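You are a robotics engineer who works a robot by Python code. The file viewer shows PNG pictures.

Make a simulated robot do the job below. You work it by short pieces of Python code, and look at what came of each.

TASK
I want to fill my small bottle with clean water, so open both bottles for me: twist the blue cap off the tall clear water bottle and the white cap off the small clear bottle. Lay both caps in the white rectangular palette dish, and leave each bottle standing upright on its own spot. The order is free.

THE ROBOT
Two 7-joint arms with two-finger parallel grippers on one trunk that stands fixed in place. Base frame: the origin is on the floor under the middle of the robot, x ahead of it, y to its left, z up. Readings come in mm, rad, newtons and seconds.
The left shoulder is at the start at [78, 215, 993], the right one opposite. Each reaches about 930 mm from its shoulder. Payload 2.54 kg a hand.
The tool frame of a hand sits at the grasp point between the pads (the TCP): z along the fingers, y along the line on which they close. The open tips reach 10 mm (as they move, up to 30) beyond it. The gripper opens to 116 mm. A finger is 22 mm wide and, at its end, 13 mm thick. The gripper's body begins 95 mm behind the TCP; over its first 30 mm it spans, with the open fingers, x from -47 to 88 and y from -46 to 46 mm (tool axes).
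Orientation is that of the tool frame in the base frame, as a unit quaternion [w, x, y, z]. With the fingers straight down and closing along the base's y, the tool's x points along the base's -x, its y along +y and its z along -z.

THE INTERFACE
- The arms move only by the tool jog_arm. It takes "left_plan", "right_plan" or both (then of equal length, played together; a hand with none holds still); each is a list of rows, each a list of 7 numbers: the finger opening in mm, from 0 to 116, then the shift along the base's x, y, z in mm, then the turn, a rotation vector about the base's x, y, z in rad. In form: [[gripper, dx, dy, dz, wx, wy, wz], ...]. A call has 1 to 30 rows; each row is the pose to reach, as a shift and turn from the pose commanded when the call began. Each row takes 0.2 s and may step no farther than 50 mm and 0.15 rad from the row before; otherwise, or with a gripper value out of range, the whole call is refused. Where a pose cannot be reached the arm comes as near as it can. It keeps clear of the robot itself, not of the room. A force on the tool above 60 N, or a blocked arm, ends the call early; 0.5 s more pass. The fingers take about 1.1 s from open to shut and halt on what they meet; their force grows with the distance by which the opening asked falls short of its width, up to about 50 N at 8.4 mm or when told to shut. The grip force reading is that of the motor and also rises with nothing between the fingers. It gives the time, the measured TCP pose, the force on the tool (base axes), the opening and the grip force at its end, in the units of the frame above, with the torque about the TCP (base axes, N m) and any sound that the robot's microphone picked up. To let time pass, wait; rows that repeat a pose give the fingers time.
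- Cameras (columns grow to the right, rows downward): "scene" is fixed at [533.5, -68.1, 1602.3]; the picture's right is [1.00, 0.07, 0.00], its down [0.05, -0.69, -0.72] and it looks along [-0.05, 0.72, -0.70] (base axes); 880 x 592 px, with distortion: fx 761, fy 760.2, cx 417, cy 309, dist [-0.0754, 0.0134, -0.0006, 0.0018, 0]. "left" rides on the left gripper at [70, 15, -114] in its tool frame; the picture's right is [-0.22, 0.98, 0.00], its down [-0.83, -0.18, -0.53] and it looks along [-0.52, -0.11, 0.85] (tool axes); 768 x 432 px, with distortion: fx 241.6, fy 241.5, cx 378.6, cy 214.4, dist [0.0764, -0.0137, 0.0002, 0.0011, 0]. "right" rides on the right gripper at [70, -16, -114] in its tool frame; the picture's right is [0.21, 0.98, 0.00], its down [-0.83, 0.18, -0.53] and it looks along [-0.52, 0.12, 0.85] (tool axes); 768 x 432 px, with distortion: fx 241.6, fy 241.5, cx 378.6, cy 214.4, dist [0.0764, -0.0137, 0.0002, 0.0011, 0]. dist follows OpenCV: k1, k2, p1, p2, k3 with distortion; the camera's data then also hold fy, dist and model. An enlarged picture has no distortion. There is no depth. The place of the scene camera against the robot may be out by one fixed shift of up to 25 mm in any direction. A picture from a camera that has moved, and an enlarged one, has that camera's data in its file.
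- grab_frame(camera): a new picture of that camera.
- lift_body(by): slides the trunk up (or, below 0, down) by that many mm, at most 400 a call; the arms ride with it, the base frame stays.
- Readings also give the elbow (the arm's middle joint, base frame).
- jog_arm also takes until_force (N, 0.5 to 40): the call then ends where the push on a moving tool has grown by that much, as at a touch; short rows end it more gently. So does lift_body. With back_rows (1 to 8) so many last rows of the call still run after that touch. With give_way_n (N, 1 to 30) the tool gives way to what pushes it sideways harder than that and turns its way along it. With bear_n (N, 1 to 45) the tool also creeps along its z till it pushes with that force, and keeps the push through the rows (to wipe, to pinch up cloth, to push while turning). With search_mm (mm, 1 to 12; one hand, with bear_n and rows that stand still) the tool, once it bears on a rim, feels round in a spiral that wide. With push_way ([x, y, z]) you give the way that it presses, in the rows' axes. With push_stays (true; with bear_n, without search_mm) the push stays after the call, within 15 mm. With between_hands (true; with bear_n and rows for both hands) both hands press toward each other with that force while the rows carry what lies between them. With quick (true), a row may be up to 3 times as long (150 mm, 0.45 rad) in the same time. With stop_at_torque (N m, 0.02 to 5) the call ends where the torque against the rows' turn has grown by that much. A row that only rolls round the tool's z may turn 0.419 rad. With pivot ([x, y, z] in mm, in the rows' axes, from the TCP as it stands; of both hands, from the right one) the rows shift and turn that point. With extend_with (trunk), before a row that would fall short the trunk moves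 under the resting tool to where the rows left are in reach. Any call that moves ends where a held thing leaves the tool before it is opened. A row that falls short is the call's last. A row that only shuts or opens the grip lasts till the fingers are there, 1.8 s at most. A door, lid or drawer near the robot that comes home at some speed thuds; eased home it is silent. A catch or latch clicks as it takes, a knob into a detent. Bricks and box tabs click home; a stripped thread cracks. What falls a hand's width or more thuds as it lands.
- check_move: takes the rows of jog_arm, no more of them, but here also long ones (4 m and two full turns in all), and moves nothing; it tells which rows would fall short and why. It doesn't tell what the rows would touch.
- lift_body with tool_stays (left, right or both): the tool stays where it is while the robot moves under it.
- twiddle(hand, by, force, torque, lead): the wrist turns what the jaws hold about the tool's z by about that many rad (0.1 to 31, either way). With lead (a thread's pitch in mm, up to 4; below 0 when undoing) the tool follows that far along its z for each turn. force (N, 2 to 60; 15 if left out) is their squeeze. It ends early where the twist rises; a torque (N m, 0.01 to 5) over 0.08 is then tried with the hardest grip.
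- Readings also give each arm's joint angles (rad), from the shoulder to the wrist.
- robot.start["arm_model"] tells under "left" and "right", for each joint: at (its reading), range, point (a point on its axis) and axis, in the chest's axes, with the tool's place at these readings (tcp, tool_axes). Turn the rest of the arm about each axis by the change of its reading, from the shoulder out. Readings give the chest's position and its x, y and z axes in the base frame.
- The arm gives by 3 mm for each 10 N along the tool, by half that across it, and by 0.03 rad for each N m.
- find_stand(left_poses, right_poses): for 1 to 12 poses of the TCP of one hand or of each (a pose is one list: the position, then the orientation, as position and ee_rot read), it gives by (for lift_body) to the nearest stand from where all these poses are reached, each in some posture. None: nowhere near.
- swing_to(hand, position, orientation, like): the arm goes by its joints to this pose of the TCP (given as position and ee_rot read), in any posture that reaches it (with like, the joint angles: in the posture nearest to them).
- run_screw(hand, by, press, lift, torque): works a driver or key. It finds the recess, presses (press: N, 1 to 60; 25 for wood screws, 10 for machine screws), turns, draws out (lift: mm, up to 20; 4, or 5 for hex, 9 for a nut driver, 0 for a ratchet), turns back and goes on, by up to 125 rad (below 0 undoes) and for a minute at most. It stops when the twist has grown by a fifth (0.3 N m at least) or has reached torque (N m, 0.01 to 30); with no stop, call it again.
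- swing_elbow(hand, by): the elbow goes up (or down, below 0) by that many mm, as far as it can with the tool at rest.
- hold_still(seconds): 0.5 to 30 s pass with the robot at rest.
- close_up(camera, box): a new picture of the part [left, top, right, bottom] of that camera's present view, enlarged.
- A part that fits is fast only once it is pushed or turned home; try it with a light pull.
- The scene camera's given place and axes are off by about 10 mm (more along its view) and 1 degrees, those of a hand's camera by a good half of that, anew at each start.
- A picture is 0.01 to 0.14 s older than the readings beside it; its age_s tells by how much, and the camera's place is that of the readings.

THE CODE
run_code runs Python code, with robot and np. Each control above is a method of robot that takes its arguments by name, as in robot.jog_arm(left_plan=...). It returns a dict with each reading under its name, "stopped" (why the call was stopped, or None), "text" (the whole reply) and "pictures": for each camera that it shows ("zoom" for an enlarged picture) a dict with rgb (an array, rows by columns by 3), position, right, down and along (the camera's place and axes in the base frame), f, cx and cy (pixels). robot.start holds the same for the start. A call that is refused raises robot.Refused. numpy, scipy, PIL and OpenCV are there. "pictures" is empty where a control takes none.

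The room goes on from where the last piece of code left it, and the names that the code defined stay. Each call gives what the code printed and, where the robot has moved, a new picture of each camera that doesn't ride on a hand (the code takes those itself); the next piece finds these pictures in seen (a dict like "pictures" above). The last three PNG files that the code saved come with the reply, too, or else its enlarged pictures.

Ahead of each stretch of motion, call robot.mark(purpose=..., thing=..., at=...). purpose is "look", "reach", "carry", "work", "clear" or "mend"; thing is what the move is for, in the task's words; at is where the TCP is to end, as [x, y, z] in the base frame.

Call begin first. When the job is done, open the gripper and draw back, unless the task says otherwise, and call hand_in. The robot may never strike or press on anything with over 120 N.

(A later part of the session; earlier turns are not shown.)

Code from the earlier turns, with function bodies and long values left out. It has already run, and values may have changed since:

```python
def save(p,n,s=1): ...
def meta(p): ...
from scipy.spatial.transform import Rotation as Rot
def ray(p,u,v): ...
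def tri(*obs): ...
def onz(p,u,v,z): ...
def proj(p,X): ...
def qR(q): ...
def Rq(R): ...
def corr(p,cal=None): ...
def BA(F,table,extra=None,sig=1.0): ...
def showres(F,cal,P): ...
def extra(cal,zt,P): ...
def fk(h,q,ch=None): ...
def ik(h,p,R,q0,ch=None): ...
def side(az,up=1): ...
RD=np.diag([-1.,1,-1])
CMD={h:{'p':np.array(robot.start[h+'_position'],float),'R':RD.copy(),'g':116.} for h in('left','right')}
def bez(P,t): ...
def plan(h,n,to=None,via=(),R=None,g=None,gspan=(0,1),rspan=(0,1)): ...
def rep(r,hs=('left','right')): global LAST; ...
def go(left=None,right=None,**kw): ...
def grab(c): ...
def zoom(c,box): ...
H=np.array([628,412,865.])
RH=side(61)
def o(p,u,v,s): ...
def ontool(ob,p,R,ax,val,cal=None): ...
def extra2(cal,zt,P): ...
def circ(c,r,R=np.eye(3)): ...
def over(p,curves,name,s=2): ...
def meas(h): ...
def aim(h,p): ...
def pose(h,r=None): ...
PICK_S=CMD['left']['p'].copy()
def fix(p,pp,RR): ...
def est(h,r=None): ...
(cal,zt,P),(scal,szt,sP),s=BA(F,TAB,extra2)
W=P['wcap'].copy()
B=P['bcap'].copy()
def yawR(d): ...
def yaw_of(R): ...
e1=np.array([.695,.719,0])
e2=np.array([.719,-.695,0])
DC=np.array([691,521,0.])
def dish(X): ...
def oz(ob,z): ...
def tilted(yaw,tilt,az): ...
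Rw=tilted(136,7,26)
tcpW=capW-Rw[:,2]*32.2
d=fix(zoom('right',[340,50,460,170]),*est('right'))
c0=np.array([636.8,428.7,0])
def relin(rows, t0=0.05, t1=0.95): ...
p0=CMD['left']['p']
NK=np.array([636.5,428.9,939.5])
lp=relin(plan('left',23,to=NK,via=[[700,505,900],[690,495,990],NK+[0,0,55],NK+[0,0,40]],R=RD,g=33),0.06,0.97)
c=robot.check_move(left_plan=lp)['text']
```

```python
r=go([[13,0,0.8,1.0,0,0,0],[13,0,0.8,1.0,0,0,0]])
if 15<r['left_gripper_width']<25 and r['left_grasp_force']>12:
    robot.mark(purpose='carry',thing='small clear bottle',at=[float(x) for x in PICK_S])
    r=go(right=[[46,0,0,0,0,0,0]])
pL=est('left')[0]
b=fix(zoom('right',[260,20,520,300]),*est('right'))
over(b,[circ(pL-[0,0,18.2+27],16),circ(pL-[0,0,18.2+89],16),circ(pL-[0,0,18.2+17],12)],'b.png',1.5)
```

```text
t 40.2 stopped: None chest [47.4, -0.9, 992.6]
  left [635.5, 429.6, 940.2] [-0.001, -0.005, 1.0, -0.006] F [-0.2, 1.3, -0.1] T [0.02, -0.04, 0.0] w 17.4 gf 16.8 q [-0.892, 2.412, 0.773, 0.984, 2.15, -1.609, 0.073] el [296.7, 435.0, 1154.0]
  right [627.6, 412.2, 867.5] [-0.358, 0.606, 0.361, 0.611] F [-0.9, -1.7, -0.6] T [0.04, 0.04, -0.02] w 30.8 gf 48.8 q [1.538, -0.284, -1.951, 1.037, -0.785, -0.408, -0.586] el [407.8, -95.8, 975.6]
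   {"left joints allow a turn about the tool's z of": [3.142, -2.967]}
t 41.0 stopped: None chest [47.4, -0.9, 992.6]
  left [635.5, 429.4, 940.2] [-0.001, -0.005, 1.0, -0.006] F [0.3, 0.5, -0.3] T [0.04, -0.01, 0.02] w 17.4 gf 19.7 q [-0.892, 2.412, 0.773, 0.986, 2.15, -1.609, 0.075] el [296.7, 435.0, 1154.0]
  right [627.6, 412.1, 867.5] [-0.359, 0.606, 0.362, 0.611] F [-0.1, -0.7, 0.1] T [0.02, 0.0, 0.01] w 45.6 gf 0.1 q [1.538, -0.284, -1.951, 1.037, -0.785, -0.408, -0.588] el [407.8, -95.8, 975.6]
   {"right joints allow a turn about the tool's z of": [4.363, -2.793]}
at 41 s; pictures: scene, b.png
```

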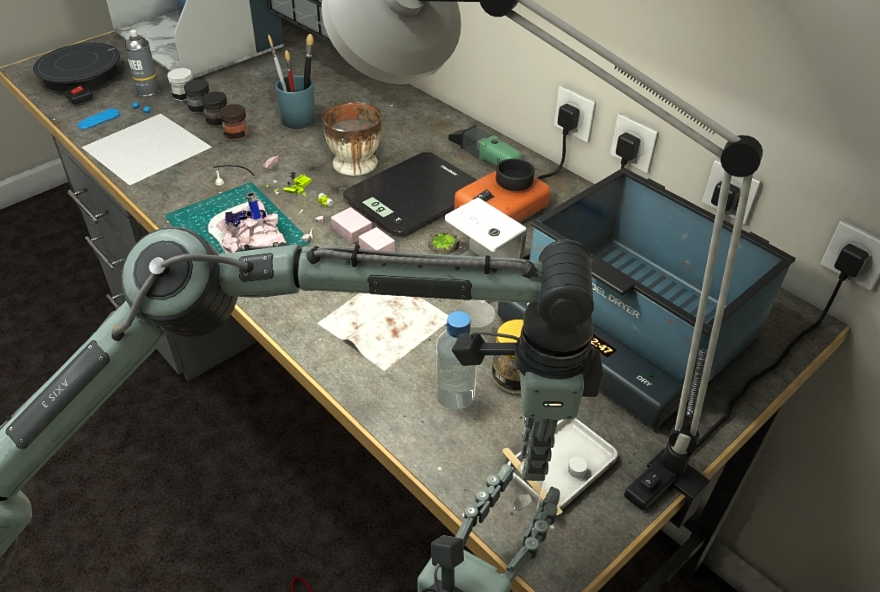

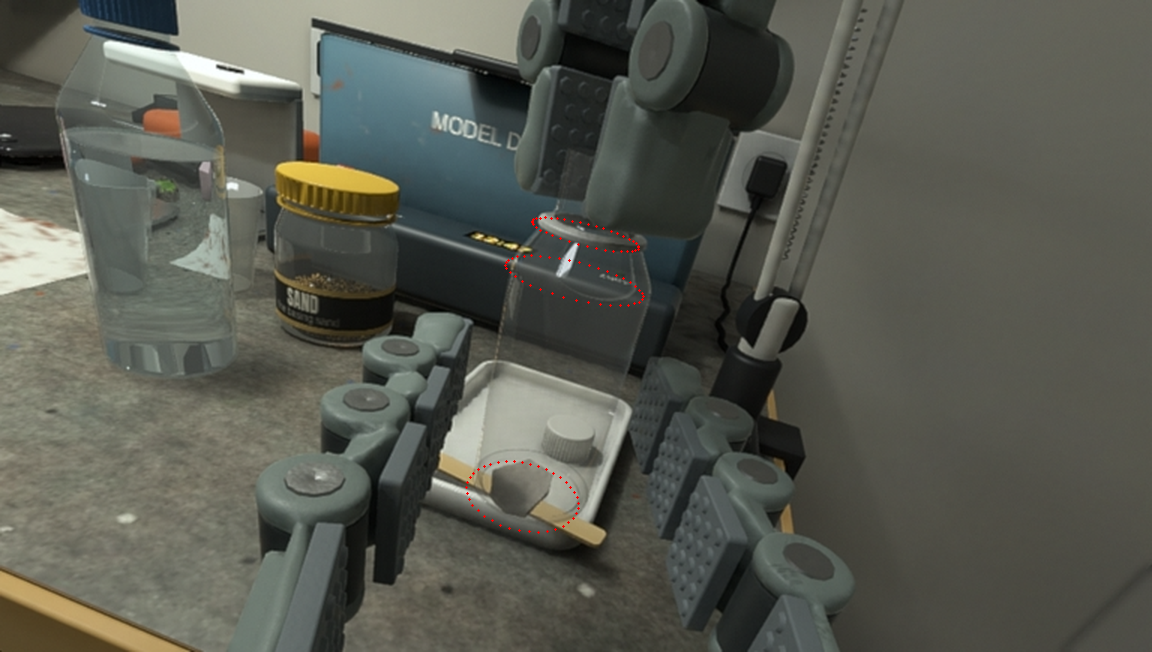

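```python
n=17
lp=plan('left',n,to=PICK_S+[0,0,6],via=[[660,472,940],[690,550,940],[450,520,930],[465,608,950]])
rp=plan('right',n,g=85,gspan=(0,0.25))
c=robot.check_move(left_plan=lp,right_plan=rp)['text'];print(c)
if 'every row is in reach' in c:
    r=go(lp,rp)
    pc=CMD['left']['p'].copy()
    r=go([[13,0,0,-z,0,0,0] for z in (3,4.5,6,7.5,9)],until_force=2)
    b=fix(zoom('right',[0,20,200,210]),*est('right'));over(b,[circ(W-[0,0,17],12),circ([W[0],W[1],zt],16)],'b.png',1.5)
    c=zoom('scene',[330,300,490,425]);over(c,[circ(W-[0,0,17],12),circ([W[0],W[1],zt],16)],'c.png',1.2)
```

```text
every row is in reach
t 44.9 stopped: None chest [47.4, -0.9, 992.6]
  left [465.4, 606.7, 892.9] [-0.002, -0.004, 1.0, -0.006] F [0.1, 0.1, -0.7] T [0.0, 0.01, -0.02] w 17.4 gf 19.1 q [-0.447, 1.819, 0.564, 1.319, 1.775, -1.728, -0.106] el [137.4, 551.4, 1073.8]
  right [627.6, 412.2, 867.6] [-0.357, 0.606, 0.361, 0.612] F [1.4, -0.9, -0.3] T [0.04, -0.01, -0.01] w 84.5 gf 0.0 q [1.539, -0.284, -1.951, 1.037, -0.784, -0.408, -0.588] el [410.9, -97.7, 974.9]
   {"left joints allow a turn about the tool's z of": [2.793, -3.142], "right joints allow a turn about the tool's z of": [4.363, -2.793]}
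t 46.7 stopped: stopped in row 5 (left hand): the force on the tool changed by as much as was asked; the commanded pose now lies on the row's line, as far along as the tool got chest [47.4, -0.9, 992.6]
  left [466.1, 608.4, 884.9] [-0.001, -0.005, 1.0, -0.006] F [-0.2, -0.1, -0.1] T [-0.01, 0.03, 0.0] w 17.4 gf 19.1 q [-0.449, 1.806, 0.557, 1.332, 1.768, -1.714, -0.103] el [130.6, 552.0, 1067.4]
  right [627.6, 412.1, 867.5] [-0.358, 0.606, 0.361, 0.612] F [0.0, 0.8, 0.2] T [-0.02, 0.01, 0.0] w 84.5 gf 0.0 q [1.538, -0.284, -1.951, 1.037, -0.784, -0.408, -0.588] el [410.9, -97.7, 974.9]
   {"left joints allow a turn about the tool's z of": [2.793, -3.142], 'stopped in row 5 (left hand)': "the force on the tool changed by as much as was asked; the commanded pose now lies on the row's line, as far along as the tool got"}
at 47 s; pictures: scene, b.png, c.png
```

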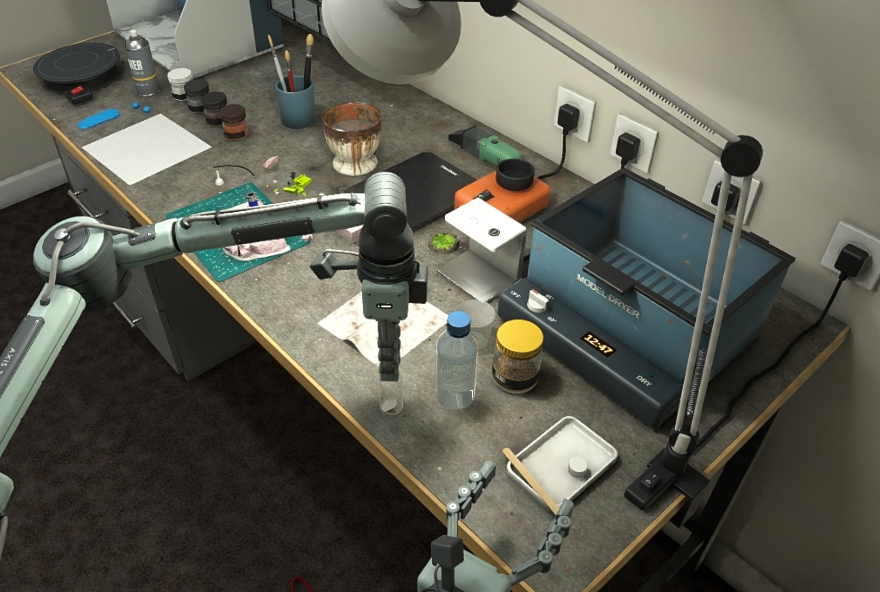

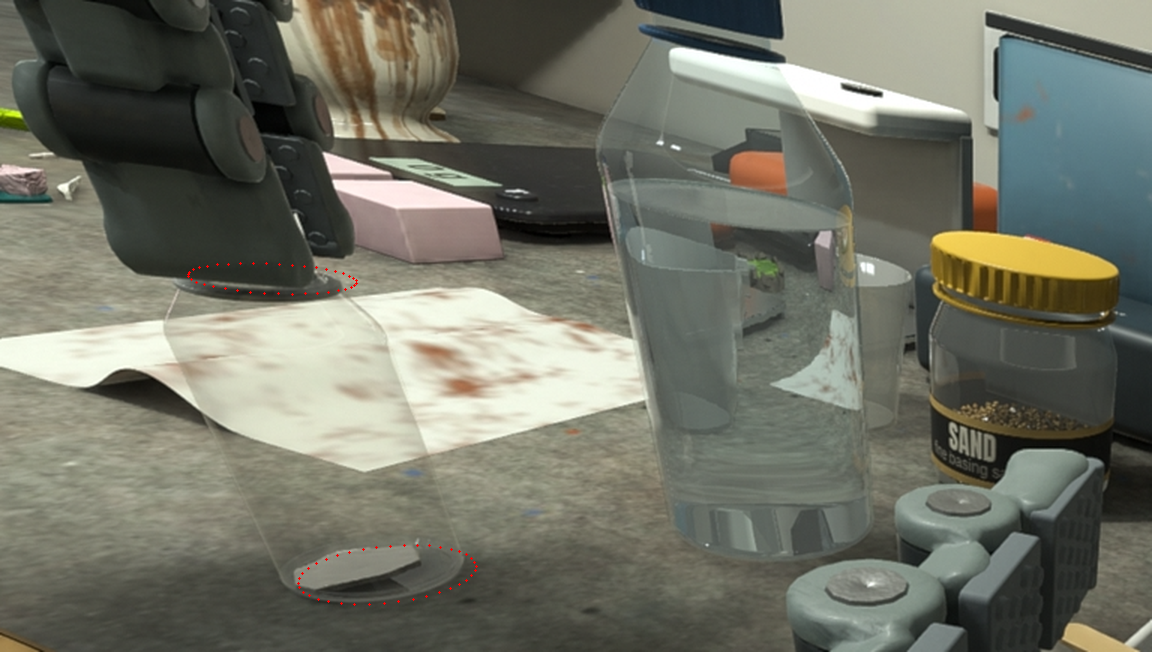

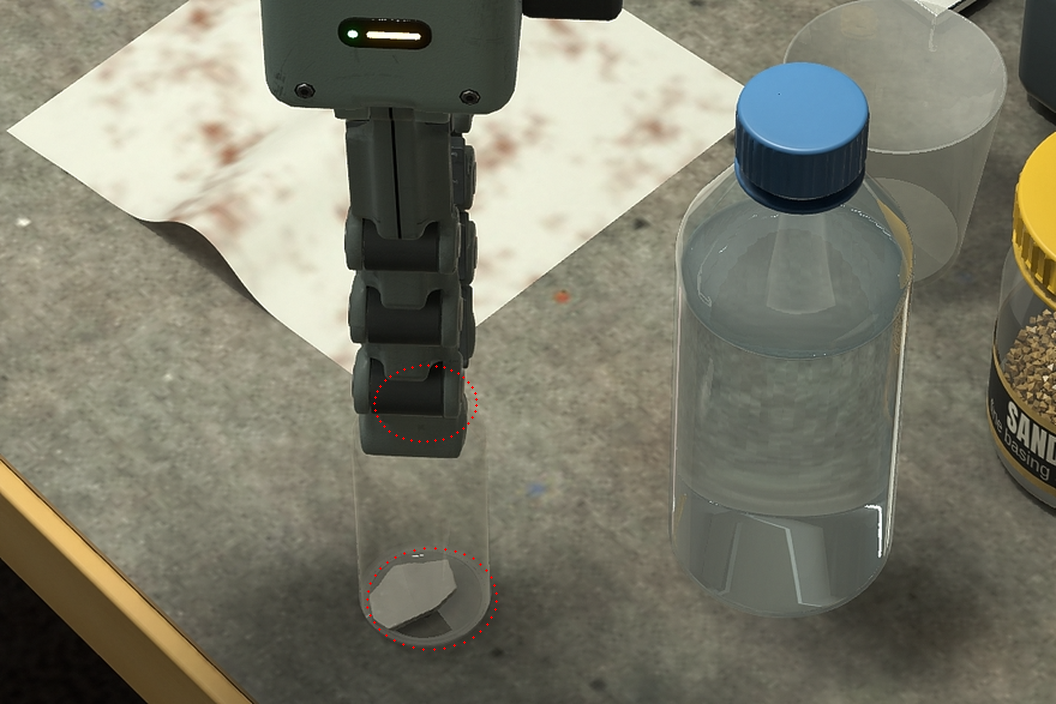

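```python
CMD['left'].update(p=np.array([pc[0],pc[1],885.0]),R=RD.copy(),g=13.)
GB=np.array([B[0]-0.3,B[1],948.8])
robot.mark(purpose='clear',thing='small clear bottle',at=[float(x) for x in CMD['left']['p']])
go([[32,0,0,0,0,0,0]])
lp=plan('left',10,to=GB,via=[[465,607,950],[465,632,985],[545,632,975]],g=44,gspan=(0,0.4))
print(max(CMD['left']['p'][2]+x[3] for x in lp))
c=robot.check_move(left_plan=lp)['text'];print(c)
if 'every row is in reach' in c:
    robot.mark(purpose='reach',thing='blue cap of the tall clear water bottle',at=[float(x) for x in GB])
    r=go(lp)
    a=fix(zoom('left',[280,100,480,280]),*est('left'));pL,RL=est('left')
    over(a,[circ(pL+RL[:,2]*18.3,15)],'a.png',1.5)
    b=fix(zoom('right',[0,0,260,200]),*est('right'));save(b,'b.png',1.5)
```

```text
t 47.4 stopped: None chest [47.4, -0.9, 992.6]
  left [466.1, 608.4, 884.9] [-0.001, -0.005, 1.0, -0.006] F [0.0, -0.3, 0.7] T [0.05, 0.0, 0.0] w 31.4 gf 0.0 q [-0.449, 1.806, 0.557, 1.332, 1.766, -1.714, -0.103] el [130.6, 552.0, 1067.4]
  right [627.6, 412.1, 867.5] [-0.359, 0.606, 0.362, 0.611] F [0.1, 0.4, -0.6] T [-0.03, 0.01, -0.06] w 84.5 gf 0.0 q [1.538, -0.284, -1.951, 1.037, -0.784, -0.408, -0.588] el [410.9, -97.7, 974.9]
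   {"left joints allow a turn about the tool's z of": [2.793, -3.142]}
968.7234039482643
every row is in reach
t 49.9 stopped: None chest [47.4, -0.9, 992.6]
  left [549.0, 631.1, 949.4] [-0.001, -0.004, 1.0, -0.004] F [0.5, 0.5, 0.2] T [0.0, 0.01, 0.01] w 44.4 gf 0.1 q [-0.826, 2.196, 0.667, 0.717, 2.04, -1.717, -0.379] el [246.8, 491.5, 1127.4]
  right [627.6, 412.2, 867.6] [-0.358, 0.606, 0.361, 0.611] F [0.4, -0.3, -0.2] T [-0.02, 0.01, -0.02] w 84.5 gf 0.0 q [1.538, -0.284, -1.951, 1.037, -0.784, -0.408, -0.588] el [410.9, -97.7, 974.9]
   {"left joints allow a turn about the tool's z of": [2.618, -3.491]}
at 50 s; pictures: scene, a.png, b.png
```

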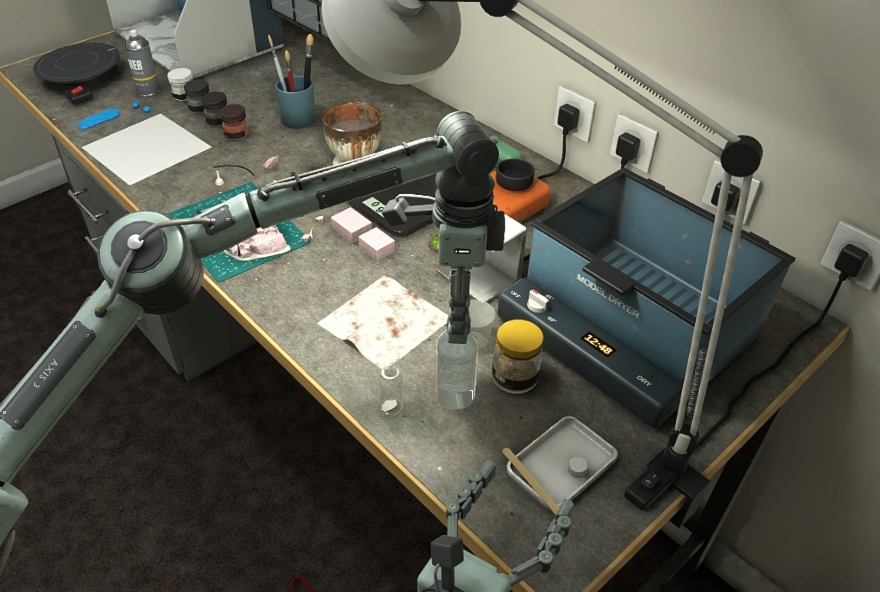

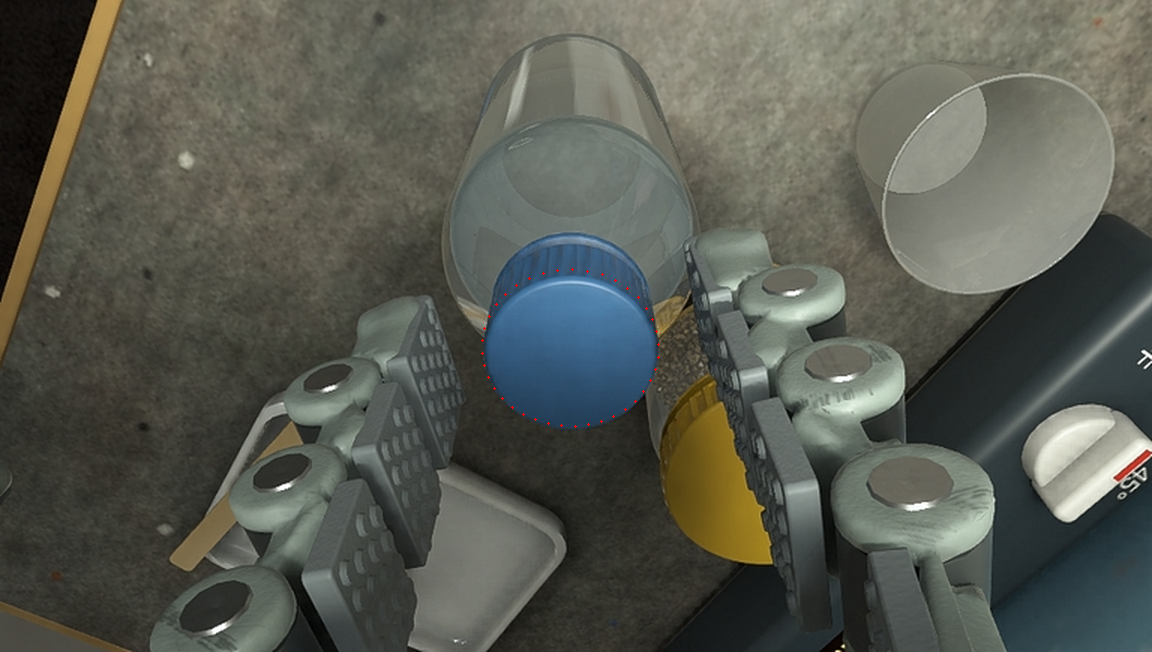

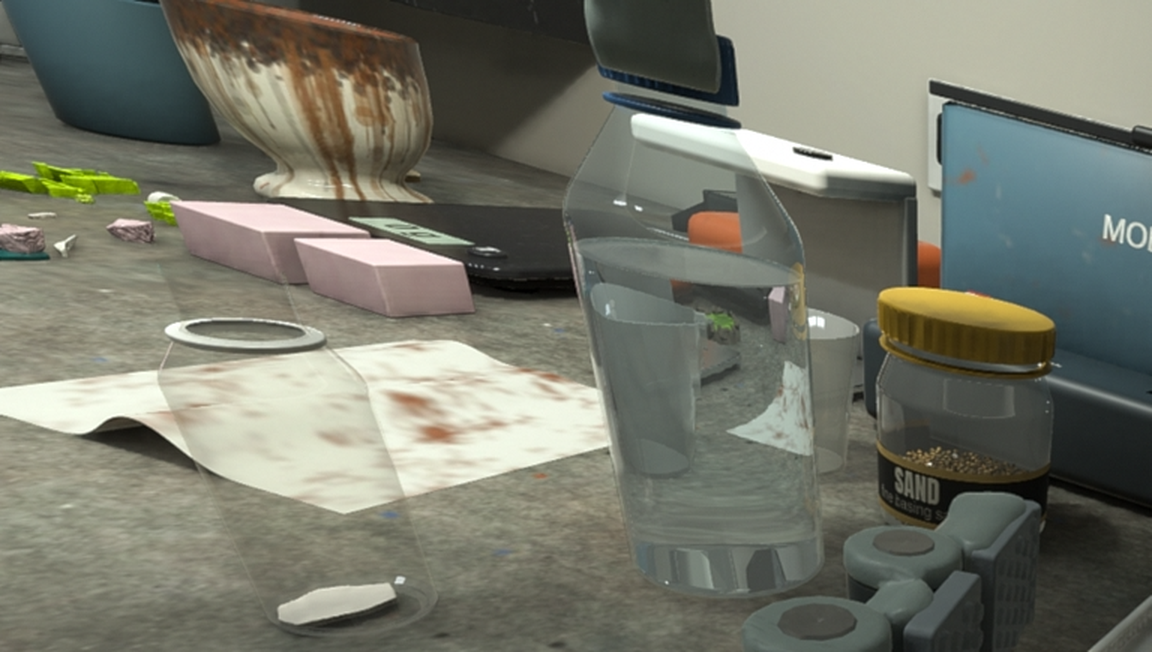

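```python
r=go([[20,0.5,0,-1,0,0,0]]*3)
PICK_T=CMD['left']['p'].copy()
HT=H+RH[:,2]*17
to=[HT[0]-0.3,HT[1]+0.3,970]
n=19
lp=plan('left',n,to=to,via=[[551,632,1000],[548,615,975],[600,540,978],[680,520,978],[655,462,976]])
rp=plan('right',n,g=68,gspan=(0.85,1))
ok=True
for row in lp:
    p=CMD['left']['p']+row[1:4]; t=RH.T@(p-H)
    cl=min(np.hypot(t[1]-y,t[2]-22) for y in(-42,-55,42))-27.5
    print(p,round(np.linalg.norm(p[:2]-W[:2])-43.5),round(np.linalg.norm(p[:2]-P['ycap'][:2])-59),t[1:],round(cl)); ok&=cl>8
c=robot.check_move(left_plan=lp,right_plan=rp)['text'];print(c,ok)
if ok and 'every row is in reach' in c and 26<r['left_gripper_width']<31 and r['left_grasp_force']>30:
    robot.mark(purpose='carry',thing='tall clear water bottle',at=[float(x) for x in to])
    r=go(lp,rp)
    a=fix(zoom('left',[280,100,480,280]),*est('left'));save(a,'a.png',1.5)
    b=fix(zoom('right',[260,0,520,330]),*est('right'))
    pL=est('left')[0]
    over(b,[circ(pL-[0,0,17.5+50],27.5),circ(pL-[0,0,17.5+151],27.5),circ(pL-[0,0,17.5+18],15)],'b.png',1.5)
```

```text
t 50.5 stopped: None chest [47.4, -0.9, 992.6]
  left [551.0, 633.0, 946.9] [-0.001, -0.004, 1.0, -0.004] F [0.0, -0.2, -0.1] T [0.0, -0.01, 0.02] w 29.2 gf 26.1 q [-0.831, 2.197, 0.667, 0.714, 2.042, -1.716, -0.38] el [249.8, 492.1, 1126.1]
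  right [627.6, 412.1, 867.5] [-0.358, 0.606, 0.361, 0.611] F [0.2, -0.4, 0.3] T [-0.02, -0.02, -0.01] w 84.5 gf 0.2 q [1.538, -0.284, -1.951, 1.037, -0.784, -0.408, -0.588] el [410.9, -97.7, 974.9]
   {"left joints allow a turn about the tool's z of": [2.618, -3.491]}
[551.22  632.159 949.897] 45 33 [-173.889  155.332] 151
[551.184 631.922 955.876] 45 33 [-173.806  155.107] 151
[551.318 630.518 965.169] 45 34 [-173.007  153.944] 150
[553.538 624.133 975.195] 45 35 [-167.97   149.435] 143
[560.434 611.772 979.383] 51 36 [-155.945  141.968] 129
[570.173 597.917 980.134] 61 39 [-140.711  134.571] 114
[581.722 583.387 979.836] 75 44 [-123.566  127.463] 98
[594.46  568.361 979.215] 91 52 [-105.141  120.496] 83
[607.753 552.909 978.533] 109 63 [-86.023 113.425] 69
[620.865 537.005 977.876] 127 77 [-66.844 105.873] 57
[632.876 520.542 977.233] 145 92 [-48.358  97.297] 48
[642.573 503.42  976.535] 162 110 [-31.575  87.023] 38
[648.517 485.895 975.682] 176 128 [-17.881  74.577] 30
[649.858 469.066 974.62 ] 187 144 [-8.548 60.508] 24
[647.526 454.421 973.414] 194 159 [-3.488 46.569] 18
[643.551 442.76  972.195] 199 170 [-1.311 34.443] 15
[639.663 434.257 971.103] 202 179 [-0.59 25.12] 14
[636.93  428.992 970.305] 204 184 [-0.427 19.191] 14
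[635.942 427.169 970.   ] 205 186 [-0.408 17.117] 14
every row is in reach True
at 51 s; pictures: scene
```

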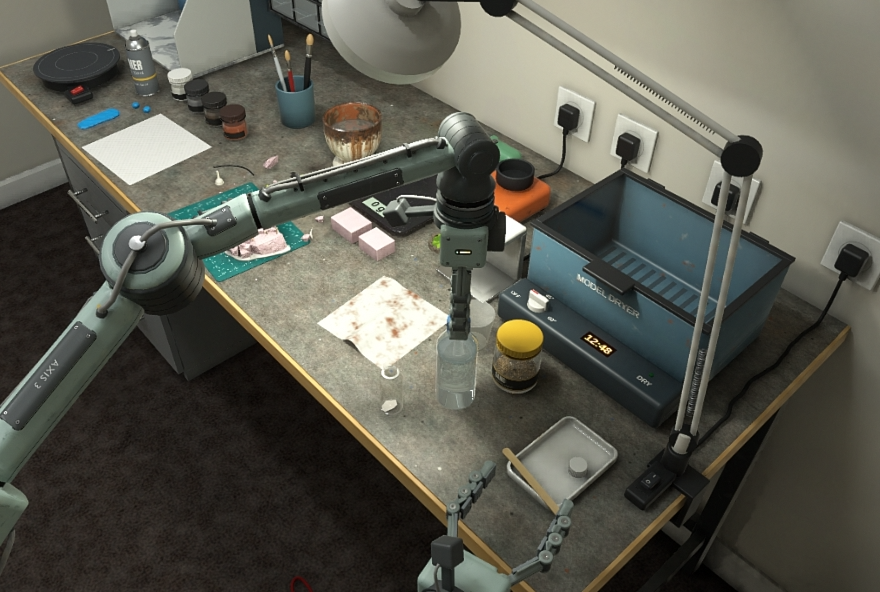

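```python
robot.mark(purpose='carry',thing='tall clear water bottle',at=[float(x) for x in to])
r=go(lp,rp)
a=fix(zoom('left',[280,100,480,280]),*est('left'));save(a,'a.png',1.5)
b=fix(zoom('right',[260,0,520,330]),*est('right'))
pL=est('left')[0]
over(b,[circ(pL-[0,0,17.5+50],27.5),circ(pL-[0,0,17.5+151],27.5),circ(pL-[0,0,17.5+18],15)],'b.png',1.5)
```

```text
t 54.6 stopped: None chest [47.6, -0.8, 992.6]
  left [636.5, 426.8, 968.5] [-0.001, -0.004, 1.0, -0.004] F [0.4, 0.8, -2.4] T [-0.01, 0.03, -0.02] w 29.2 gf 49.1 q [-0.866, 2.443, 0.775, 0.937, 2.164, -1.663, 0.059] el [298.5, 429.8, 1163.2]
  right [627.1, 412.2, 867.0] [-0.359, 0.606, 0.362, 0.61] F [0.0, 0.4, 0.0] T [0.02, -0.01, 0.0] w 67.5 gf 0.1 q [1.536, -0.284, -1.95, 1.035, -0.787, -0.407, -0.586] el [407.5, -98.6, 973.4]
   {"left joints allow a turn about the tool's z of": [3.142, -2.967], "right joints allow a turn about the tool's z of": [4.363, -2.793]}
at 55 s; pictures: scene, a.png, b.png
```

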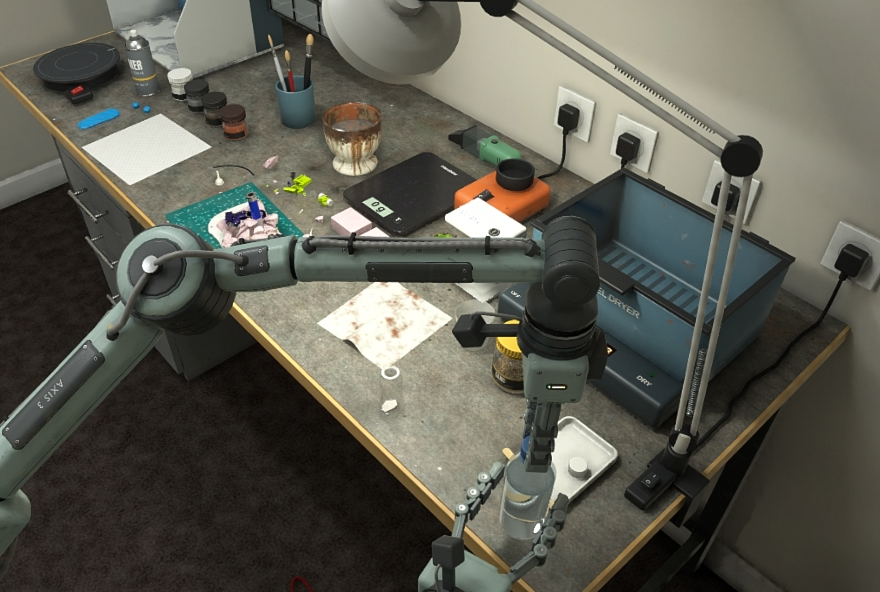

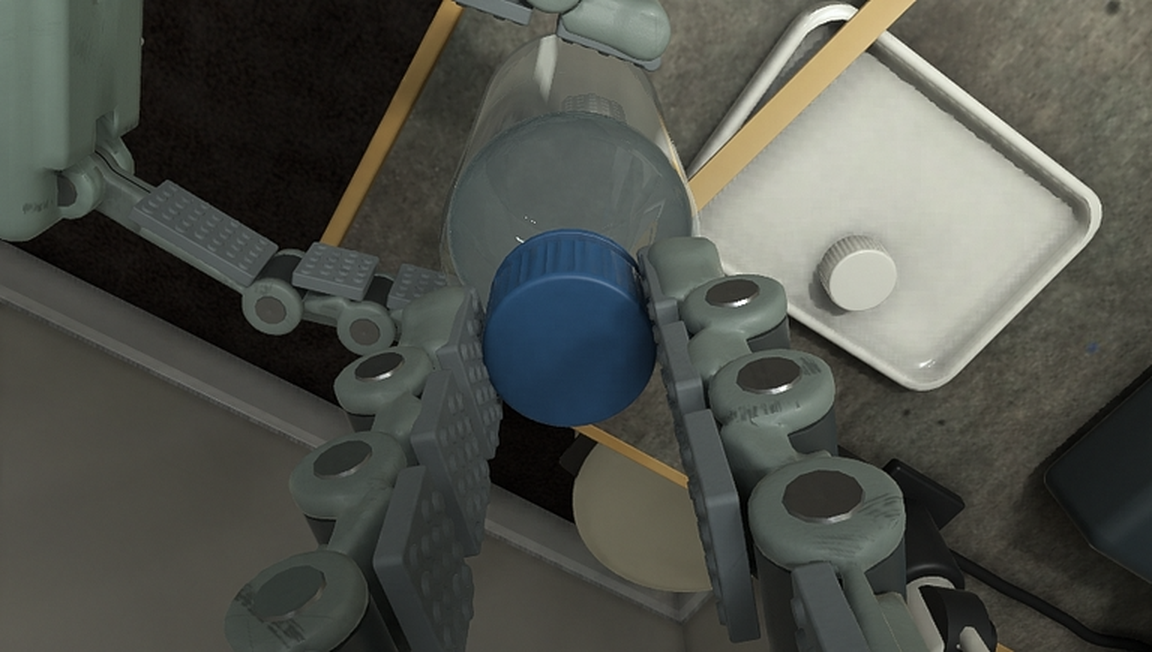

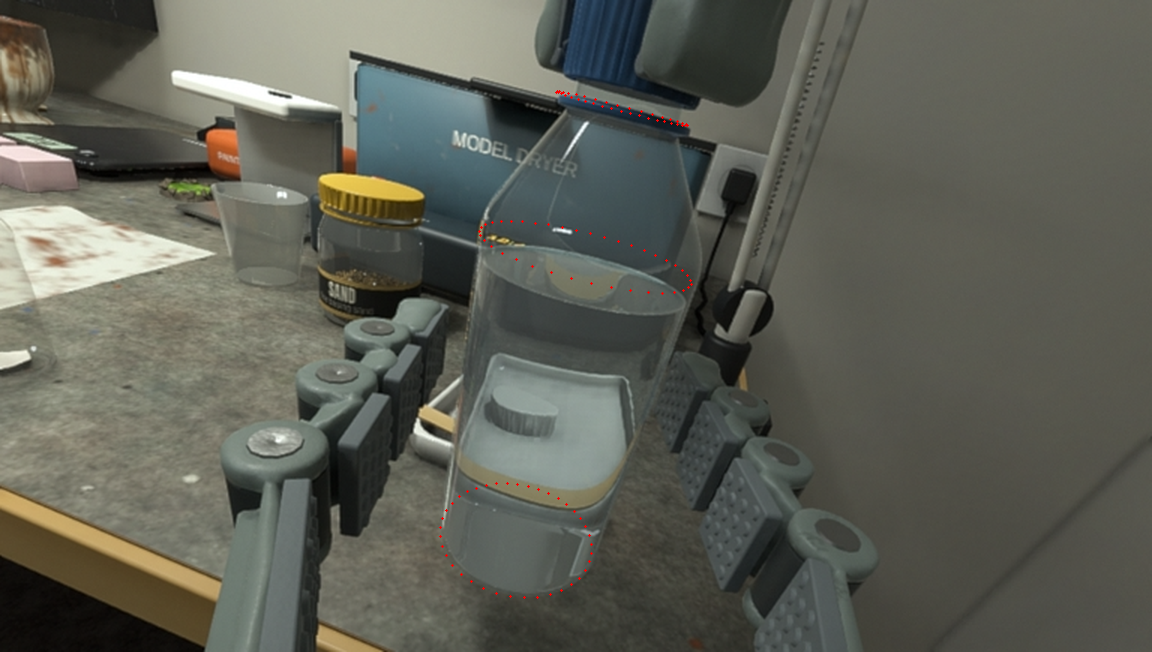

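```python
robot.mark(purpose='work',thing='blue cap of the tall clear water bottle',at=[float(x) for x in CMD['left']['p']])
pT=CMD['left']['p'].copy()
r=go(right=[[45,0,0,0,0,0,0]])
if 50<r['right_gripper_width']<57 and np.linalg.norm(r['left_ft_force'])<15:
    r=robot.twiddle(hand='left',by=-13,force=40,torque=1.5,lead=-3)
    rep(r)
a=fix(zoom('left',[280,100,480,280]),*pose('left'));save(a,'a.png',1.5)
b=fix(zoom('right',[260,0,520,330]),*est('right'));save(b,'b.png',1.5)
print(yaw_of(pose('left')[1]))
```

```text
t 55.6 stopped: None chest [47.6, -0.8, 992.6]
  left [635.1, 427.4, 968.6] [-0.002, -0.004, 1.0, -0.003] F [0.0, 0.1, -0.7] T [0.04, 0.09, 0.03] w 29.2 gf 49.0 q [-0.866, 2.445, 0.775, 0.934, 2.164, -1.665, 0.058] el [301.6, 426.9, 1163.4]
  right [626.7, 411.9, 866.8] [-0.358, 0.607, 0.36, 0.612] F [1.3, -1.1, 0.4] T [0.05, 0.04, -0.01] w 54.5 gf 44.5 q [1.538, -0.284, -1.951, 1.038, -0.78, -0.41, -0.59] el [407.5, -98.6, 973.4]
   {"right joints allow a turn about the tool's z of": [4.363, -2.793]}
t 68.8 stopped: it has come off its thread and is still held chest [47.5, -0.8, 992.2]
  left [635.4, 426.2, 978.0] [-0.001, 0.968, -0.253, 0.0] F [-0.8, 0.8, 0.5] T [-0.02, 0.03, -0.02] w 29.2 gf 50.5 q [-0.799, 2.503, 0.606, 0.932, 2.288, -1.621, 2.642] el [297.6, 416.8, 1182.4]
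  right [626.7, 412.2, 866.9] [-0.359, 0.607, 0.362, 0.61] F [-0.4, -0.1, -0.3] T [-0.03, 0.02, 0.0] w 54.1 gf 42.0 q [1.539, -0.284, -1.95, 1.038, -0.78, -0.405, -0.59] el [407.5, -98.6, 973.4]
   {'fingers rolled': -5.76, 'strokes': 3}
[  0.     -0.156 150.705]
at 69 s; pictures: scene, a.png, b.png
```

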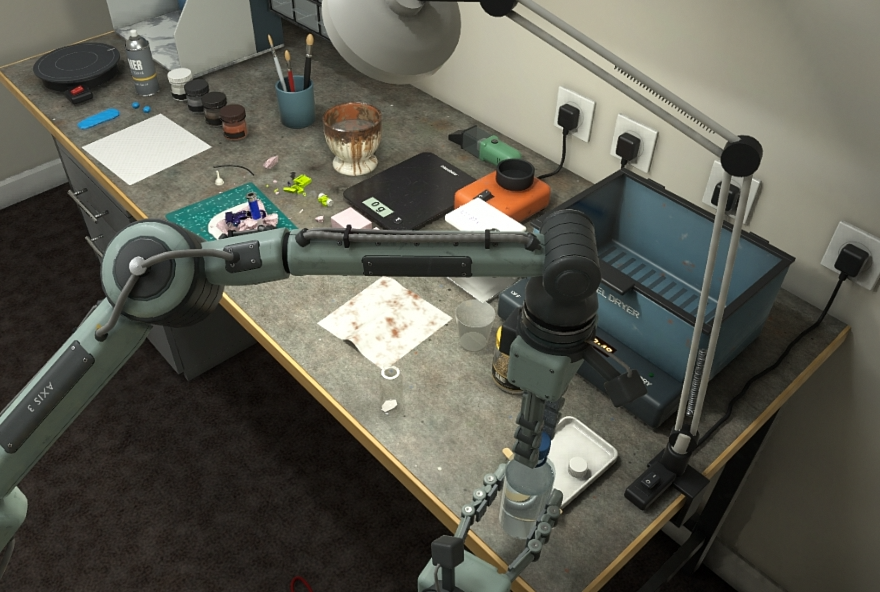

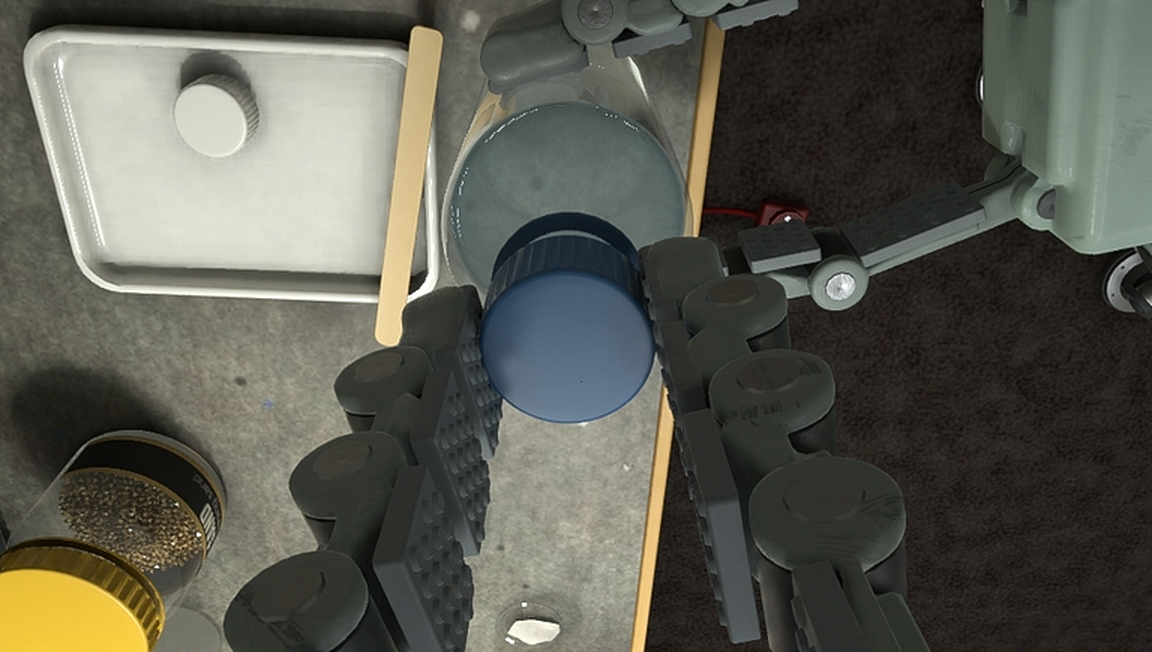

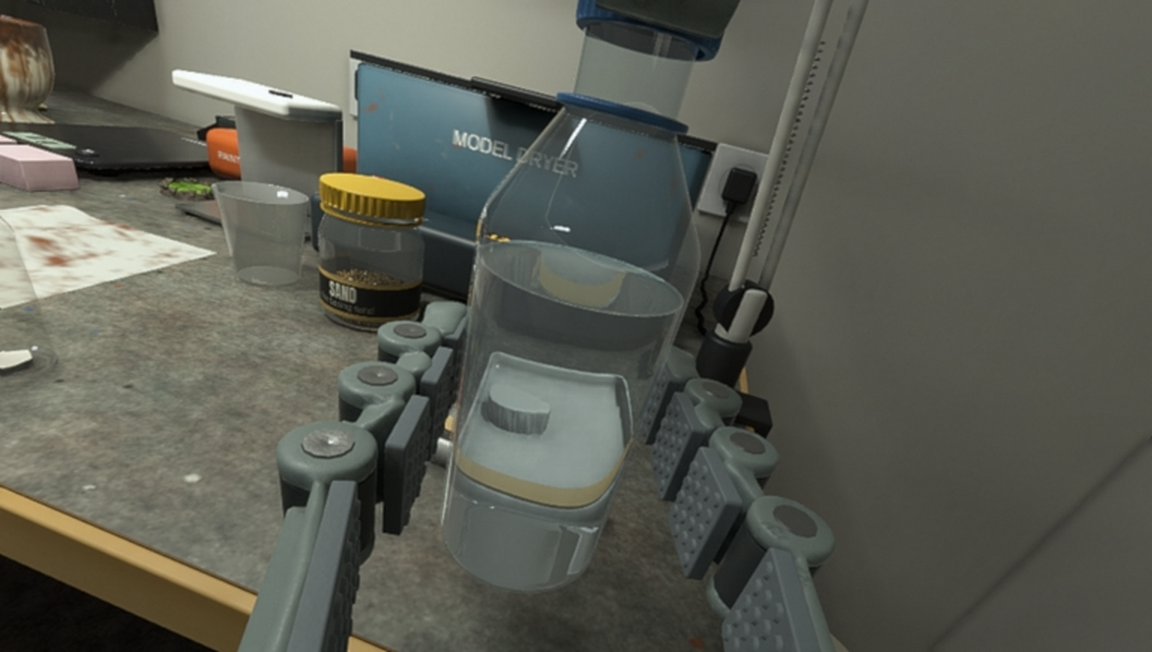

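```python
print('white cap in dish',dish(oz(o(a,211,120,1.5),796.5)))
CMD['left'].update(p=np.array([635.7,426.9,978.2]),R=yawR(150.0),g=0.)
Rb=tilted(136,5,28)
capB=DC+12*e1-16*e2+[0,0,782.5]
tcpB=capB-Rb[:,2]*31.7; print(tcpB)
p0=CMD['left']['p']
lp=plan('left',16,to=tcpB+[0,0,12],via=[p0+[0,0,18],p0+[0,0,32],[672,500,1012],[678,520,920]],R=Rb,rspan=(0.07,0.35))
bot=np.vstack([circ([635.7,426.9,z],rr) for z,rr in[(950,12),(940,12),(933,15),(920,19),(910,24),(901,27.5),(880,27.5),(860,27.5),(830,27.5)]])
def handpts(p,R,w):
    t=[[x,s*y,z] for x in(-13,0,13) for s in(-1,1) for y,z in[(0,32),(w/2,30),(w/2+13,30),(w/2+17,5),(w/2+20,-20),(w/2+22,-50)]]+[[x,s*46,z] for x in(-47,-20,0,20,47) for s in(-1,1) for z in(-95,-110,-130,-150)]
    return p+np.array(t)@R.T
from scipy.spatial.distance import cdist
for row in lp:
    p=p0+row[1:4];R=Rot.from_rotvec(row[4:]).as_matrix()@CMD['left']['R'];print(p,round(np.linalg.norm(p-235*R[:,2]-[77.5,214.5,992.5])),round(cdist(handpts(p,R,30),bot).min()))
c=robot.check_move(left_plan=lp)['text'];print(c)
```

```text
white cap in dish [ 9.8 20. ]
[685.397 539.451 814.079]
[635.71  426.921 980.936] 638 2
[636.278 428.073 988.517] 641 7
[640.1   435.916 996.168] 649 14
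[646.762 449.812 996.291] 655 16
[654.012 465.234 989.447] 659 9
[660.863 480.148 977.108] 660 19
[666.816 493.461 960.667] 663 28
[671.688 504.709 941.559] 666 31
[675.519 513.873 921.137] 668 36
[678.456 521.17  900.591] 669 41
[680.687 526.911 880.959] 670 44
[682.379 531.386 863.154] 671 42
[683.659 534.819 848.009] 671 43
[684.594 537.323 836.297] 672 40
[685.187 538.897 828.75 ] 672 39
[685.397 539.451 826.079] 672 38
every row is in reach
at 69 s; pictures: scene
```

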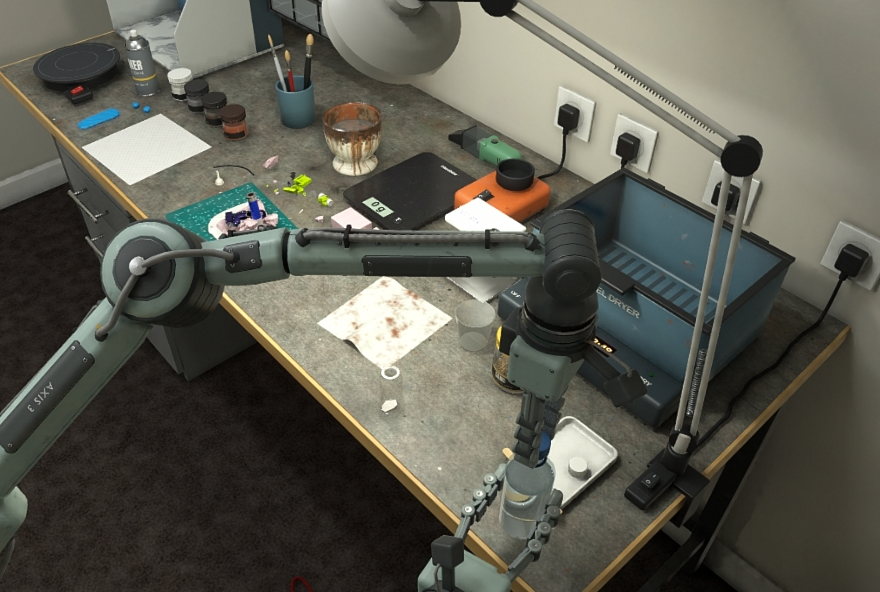

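```python
VIA=[p0+[0,0,22],p0+[0,0,36],[680,512,1020],[680,524,925]]
lp=plan('left',16,to=tcpB+[0,0,12],via=VIA,R=Rb,rspan=(0.07,0.33))
cl=[]
for row in lp:
    p=p0+row[1:4];R=Rot.from_rotvec(row[4:]).as_matrix()@CMD['left']['R'];cl.append((round(np.linalg.norm(p-235*R[:,2]-[77.5,214.5,992.5])),round(cdist(handpts(p,R,30),bot).min())))
print(cl)
c=robot.check_move(left_plan=lp)['text'];print(c)
if 'every row is in reach' in c:
    robot.mark(purpose='carry',thing='blue cap',at=[float(x) for x in tcpB])
    r=go(lp)
    if not r['stopped'] and np.linalg.norm(r['left_ft_force'])<2.5:
        r=go([[0,0,0,-z,0,0,0] for z in (4,7.5,9.5,11,12.5,14,15.5)],until_force=2)
    a=fix(zoom('left',[250,80,510,300]),*est('left'));save(a,'a.png',1.5)
    b=fix(zoom('right',[340,0,500,140]),*est('right'));over(b,[circ([635.9,427,950],12),circ([635.9,427,934],15)],'b.png',1.5)
```

```text
[(638, 1), (641, 7), (649, 17), (656, 21), (662, 16), (664, 22), (669, 34), (672, 38), (674, 43), (674, 46), (673, 46), (673, 45), (672, 44), (672, 41), (672, 39), (672, 38)]
every row is in reach
t 72.4 stopped: None chest [47.9, 0.7, 991.6]
  left [685.1, 540.2, 826.3] [-0.036, 0.929, -0.367, 0.029] F [0.0, 0.1, -0.3] T [0.03, -0.01, -0.02] w 29.2 gf 50.4 q [-1.157, 2.492, 0.485, 0.606, 2.416, -1.347, 2.101] el [350.1, 417.7, 1088.4]
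  right [626.6, 412.3, 867.1] [-0.358, 0.607, 0.361, 0.611] F [0.3, 0.1, 0.1] T [-0.01, 0.04, 0.0] w 54.1 gf 42.8 q [1.539, -0.284, -1.95, 1.038, -0.778, -0.405, -0.592] el [407.5, -98.6, 973.4]
   {"left joints allow a turn about the tool's z of": [5.061, -0.873]}
t 73.8 stopped: stopped in row 5 (left hand): the force on the tool changed by as much as was asked; the commanded pose now lies on the row's line, as far along as the tool got chest [48.6, 0.0, 992.2]
  left [684.9, 539.2, 816.5] [-0.035, 0.929, -0.367, 0.028] F [0.2, -1.2, 0.3] T [-0.02, 0.0, 0.0] w 29.2 gf 49.8 q [-1.157, 2.501, 0.429, 0.623, 2.468, -1.316, 2.094] el [349.2, 417.4, 1091.9]
  right [628.1, 411.4, 865.3] [-0.358, 0.607, 0.361, 0.611] F [0.7, -0.8, -0.1] T [-0.05, -0.05, 0.0] w 54.1 gf 42.3 q [1.536, -0.284, -1.95, 1.037, -0.784, -0.405, -0.59] el [407.5, -98.6, 973.4]
   {"left joints allow a turn about the tool's z of": [5.061, -0.873], 'stopped in row 5 (left hand)': "the force on the tool changed by as much as was asked; the commanded pose now lies on the row's line, as far along as the tool got"}
at 74 s; pictures: scene, a.png, b.png
```

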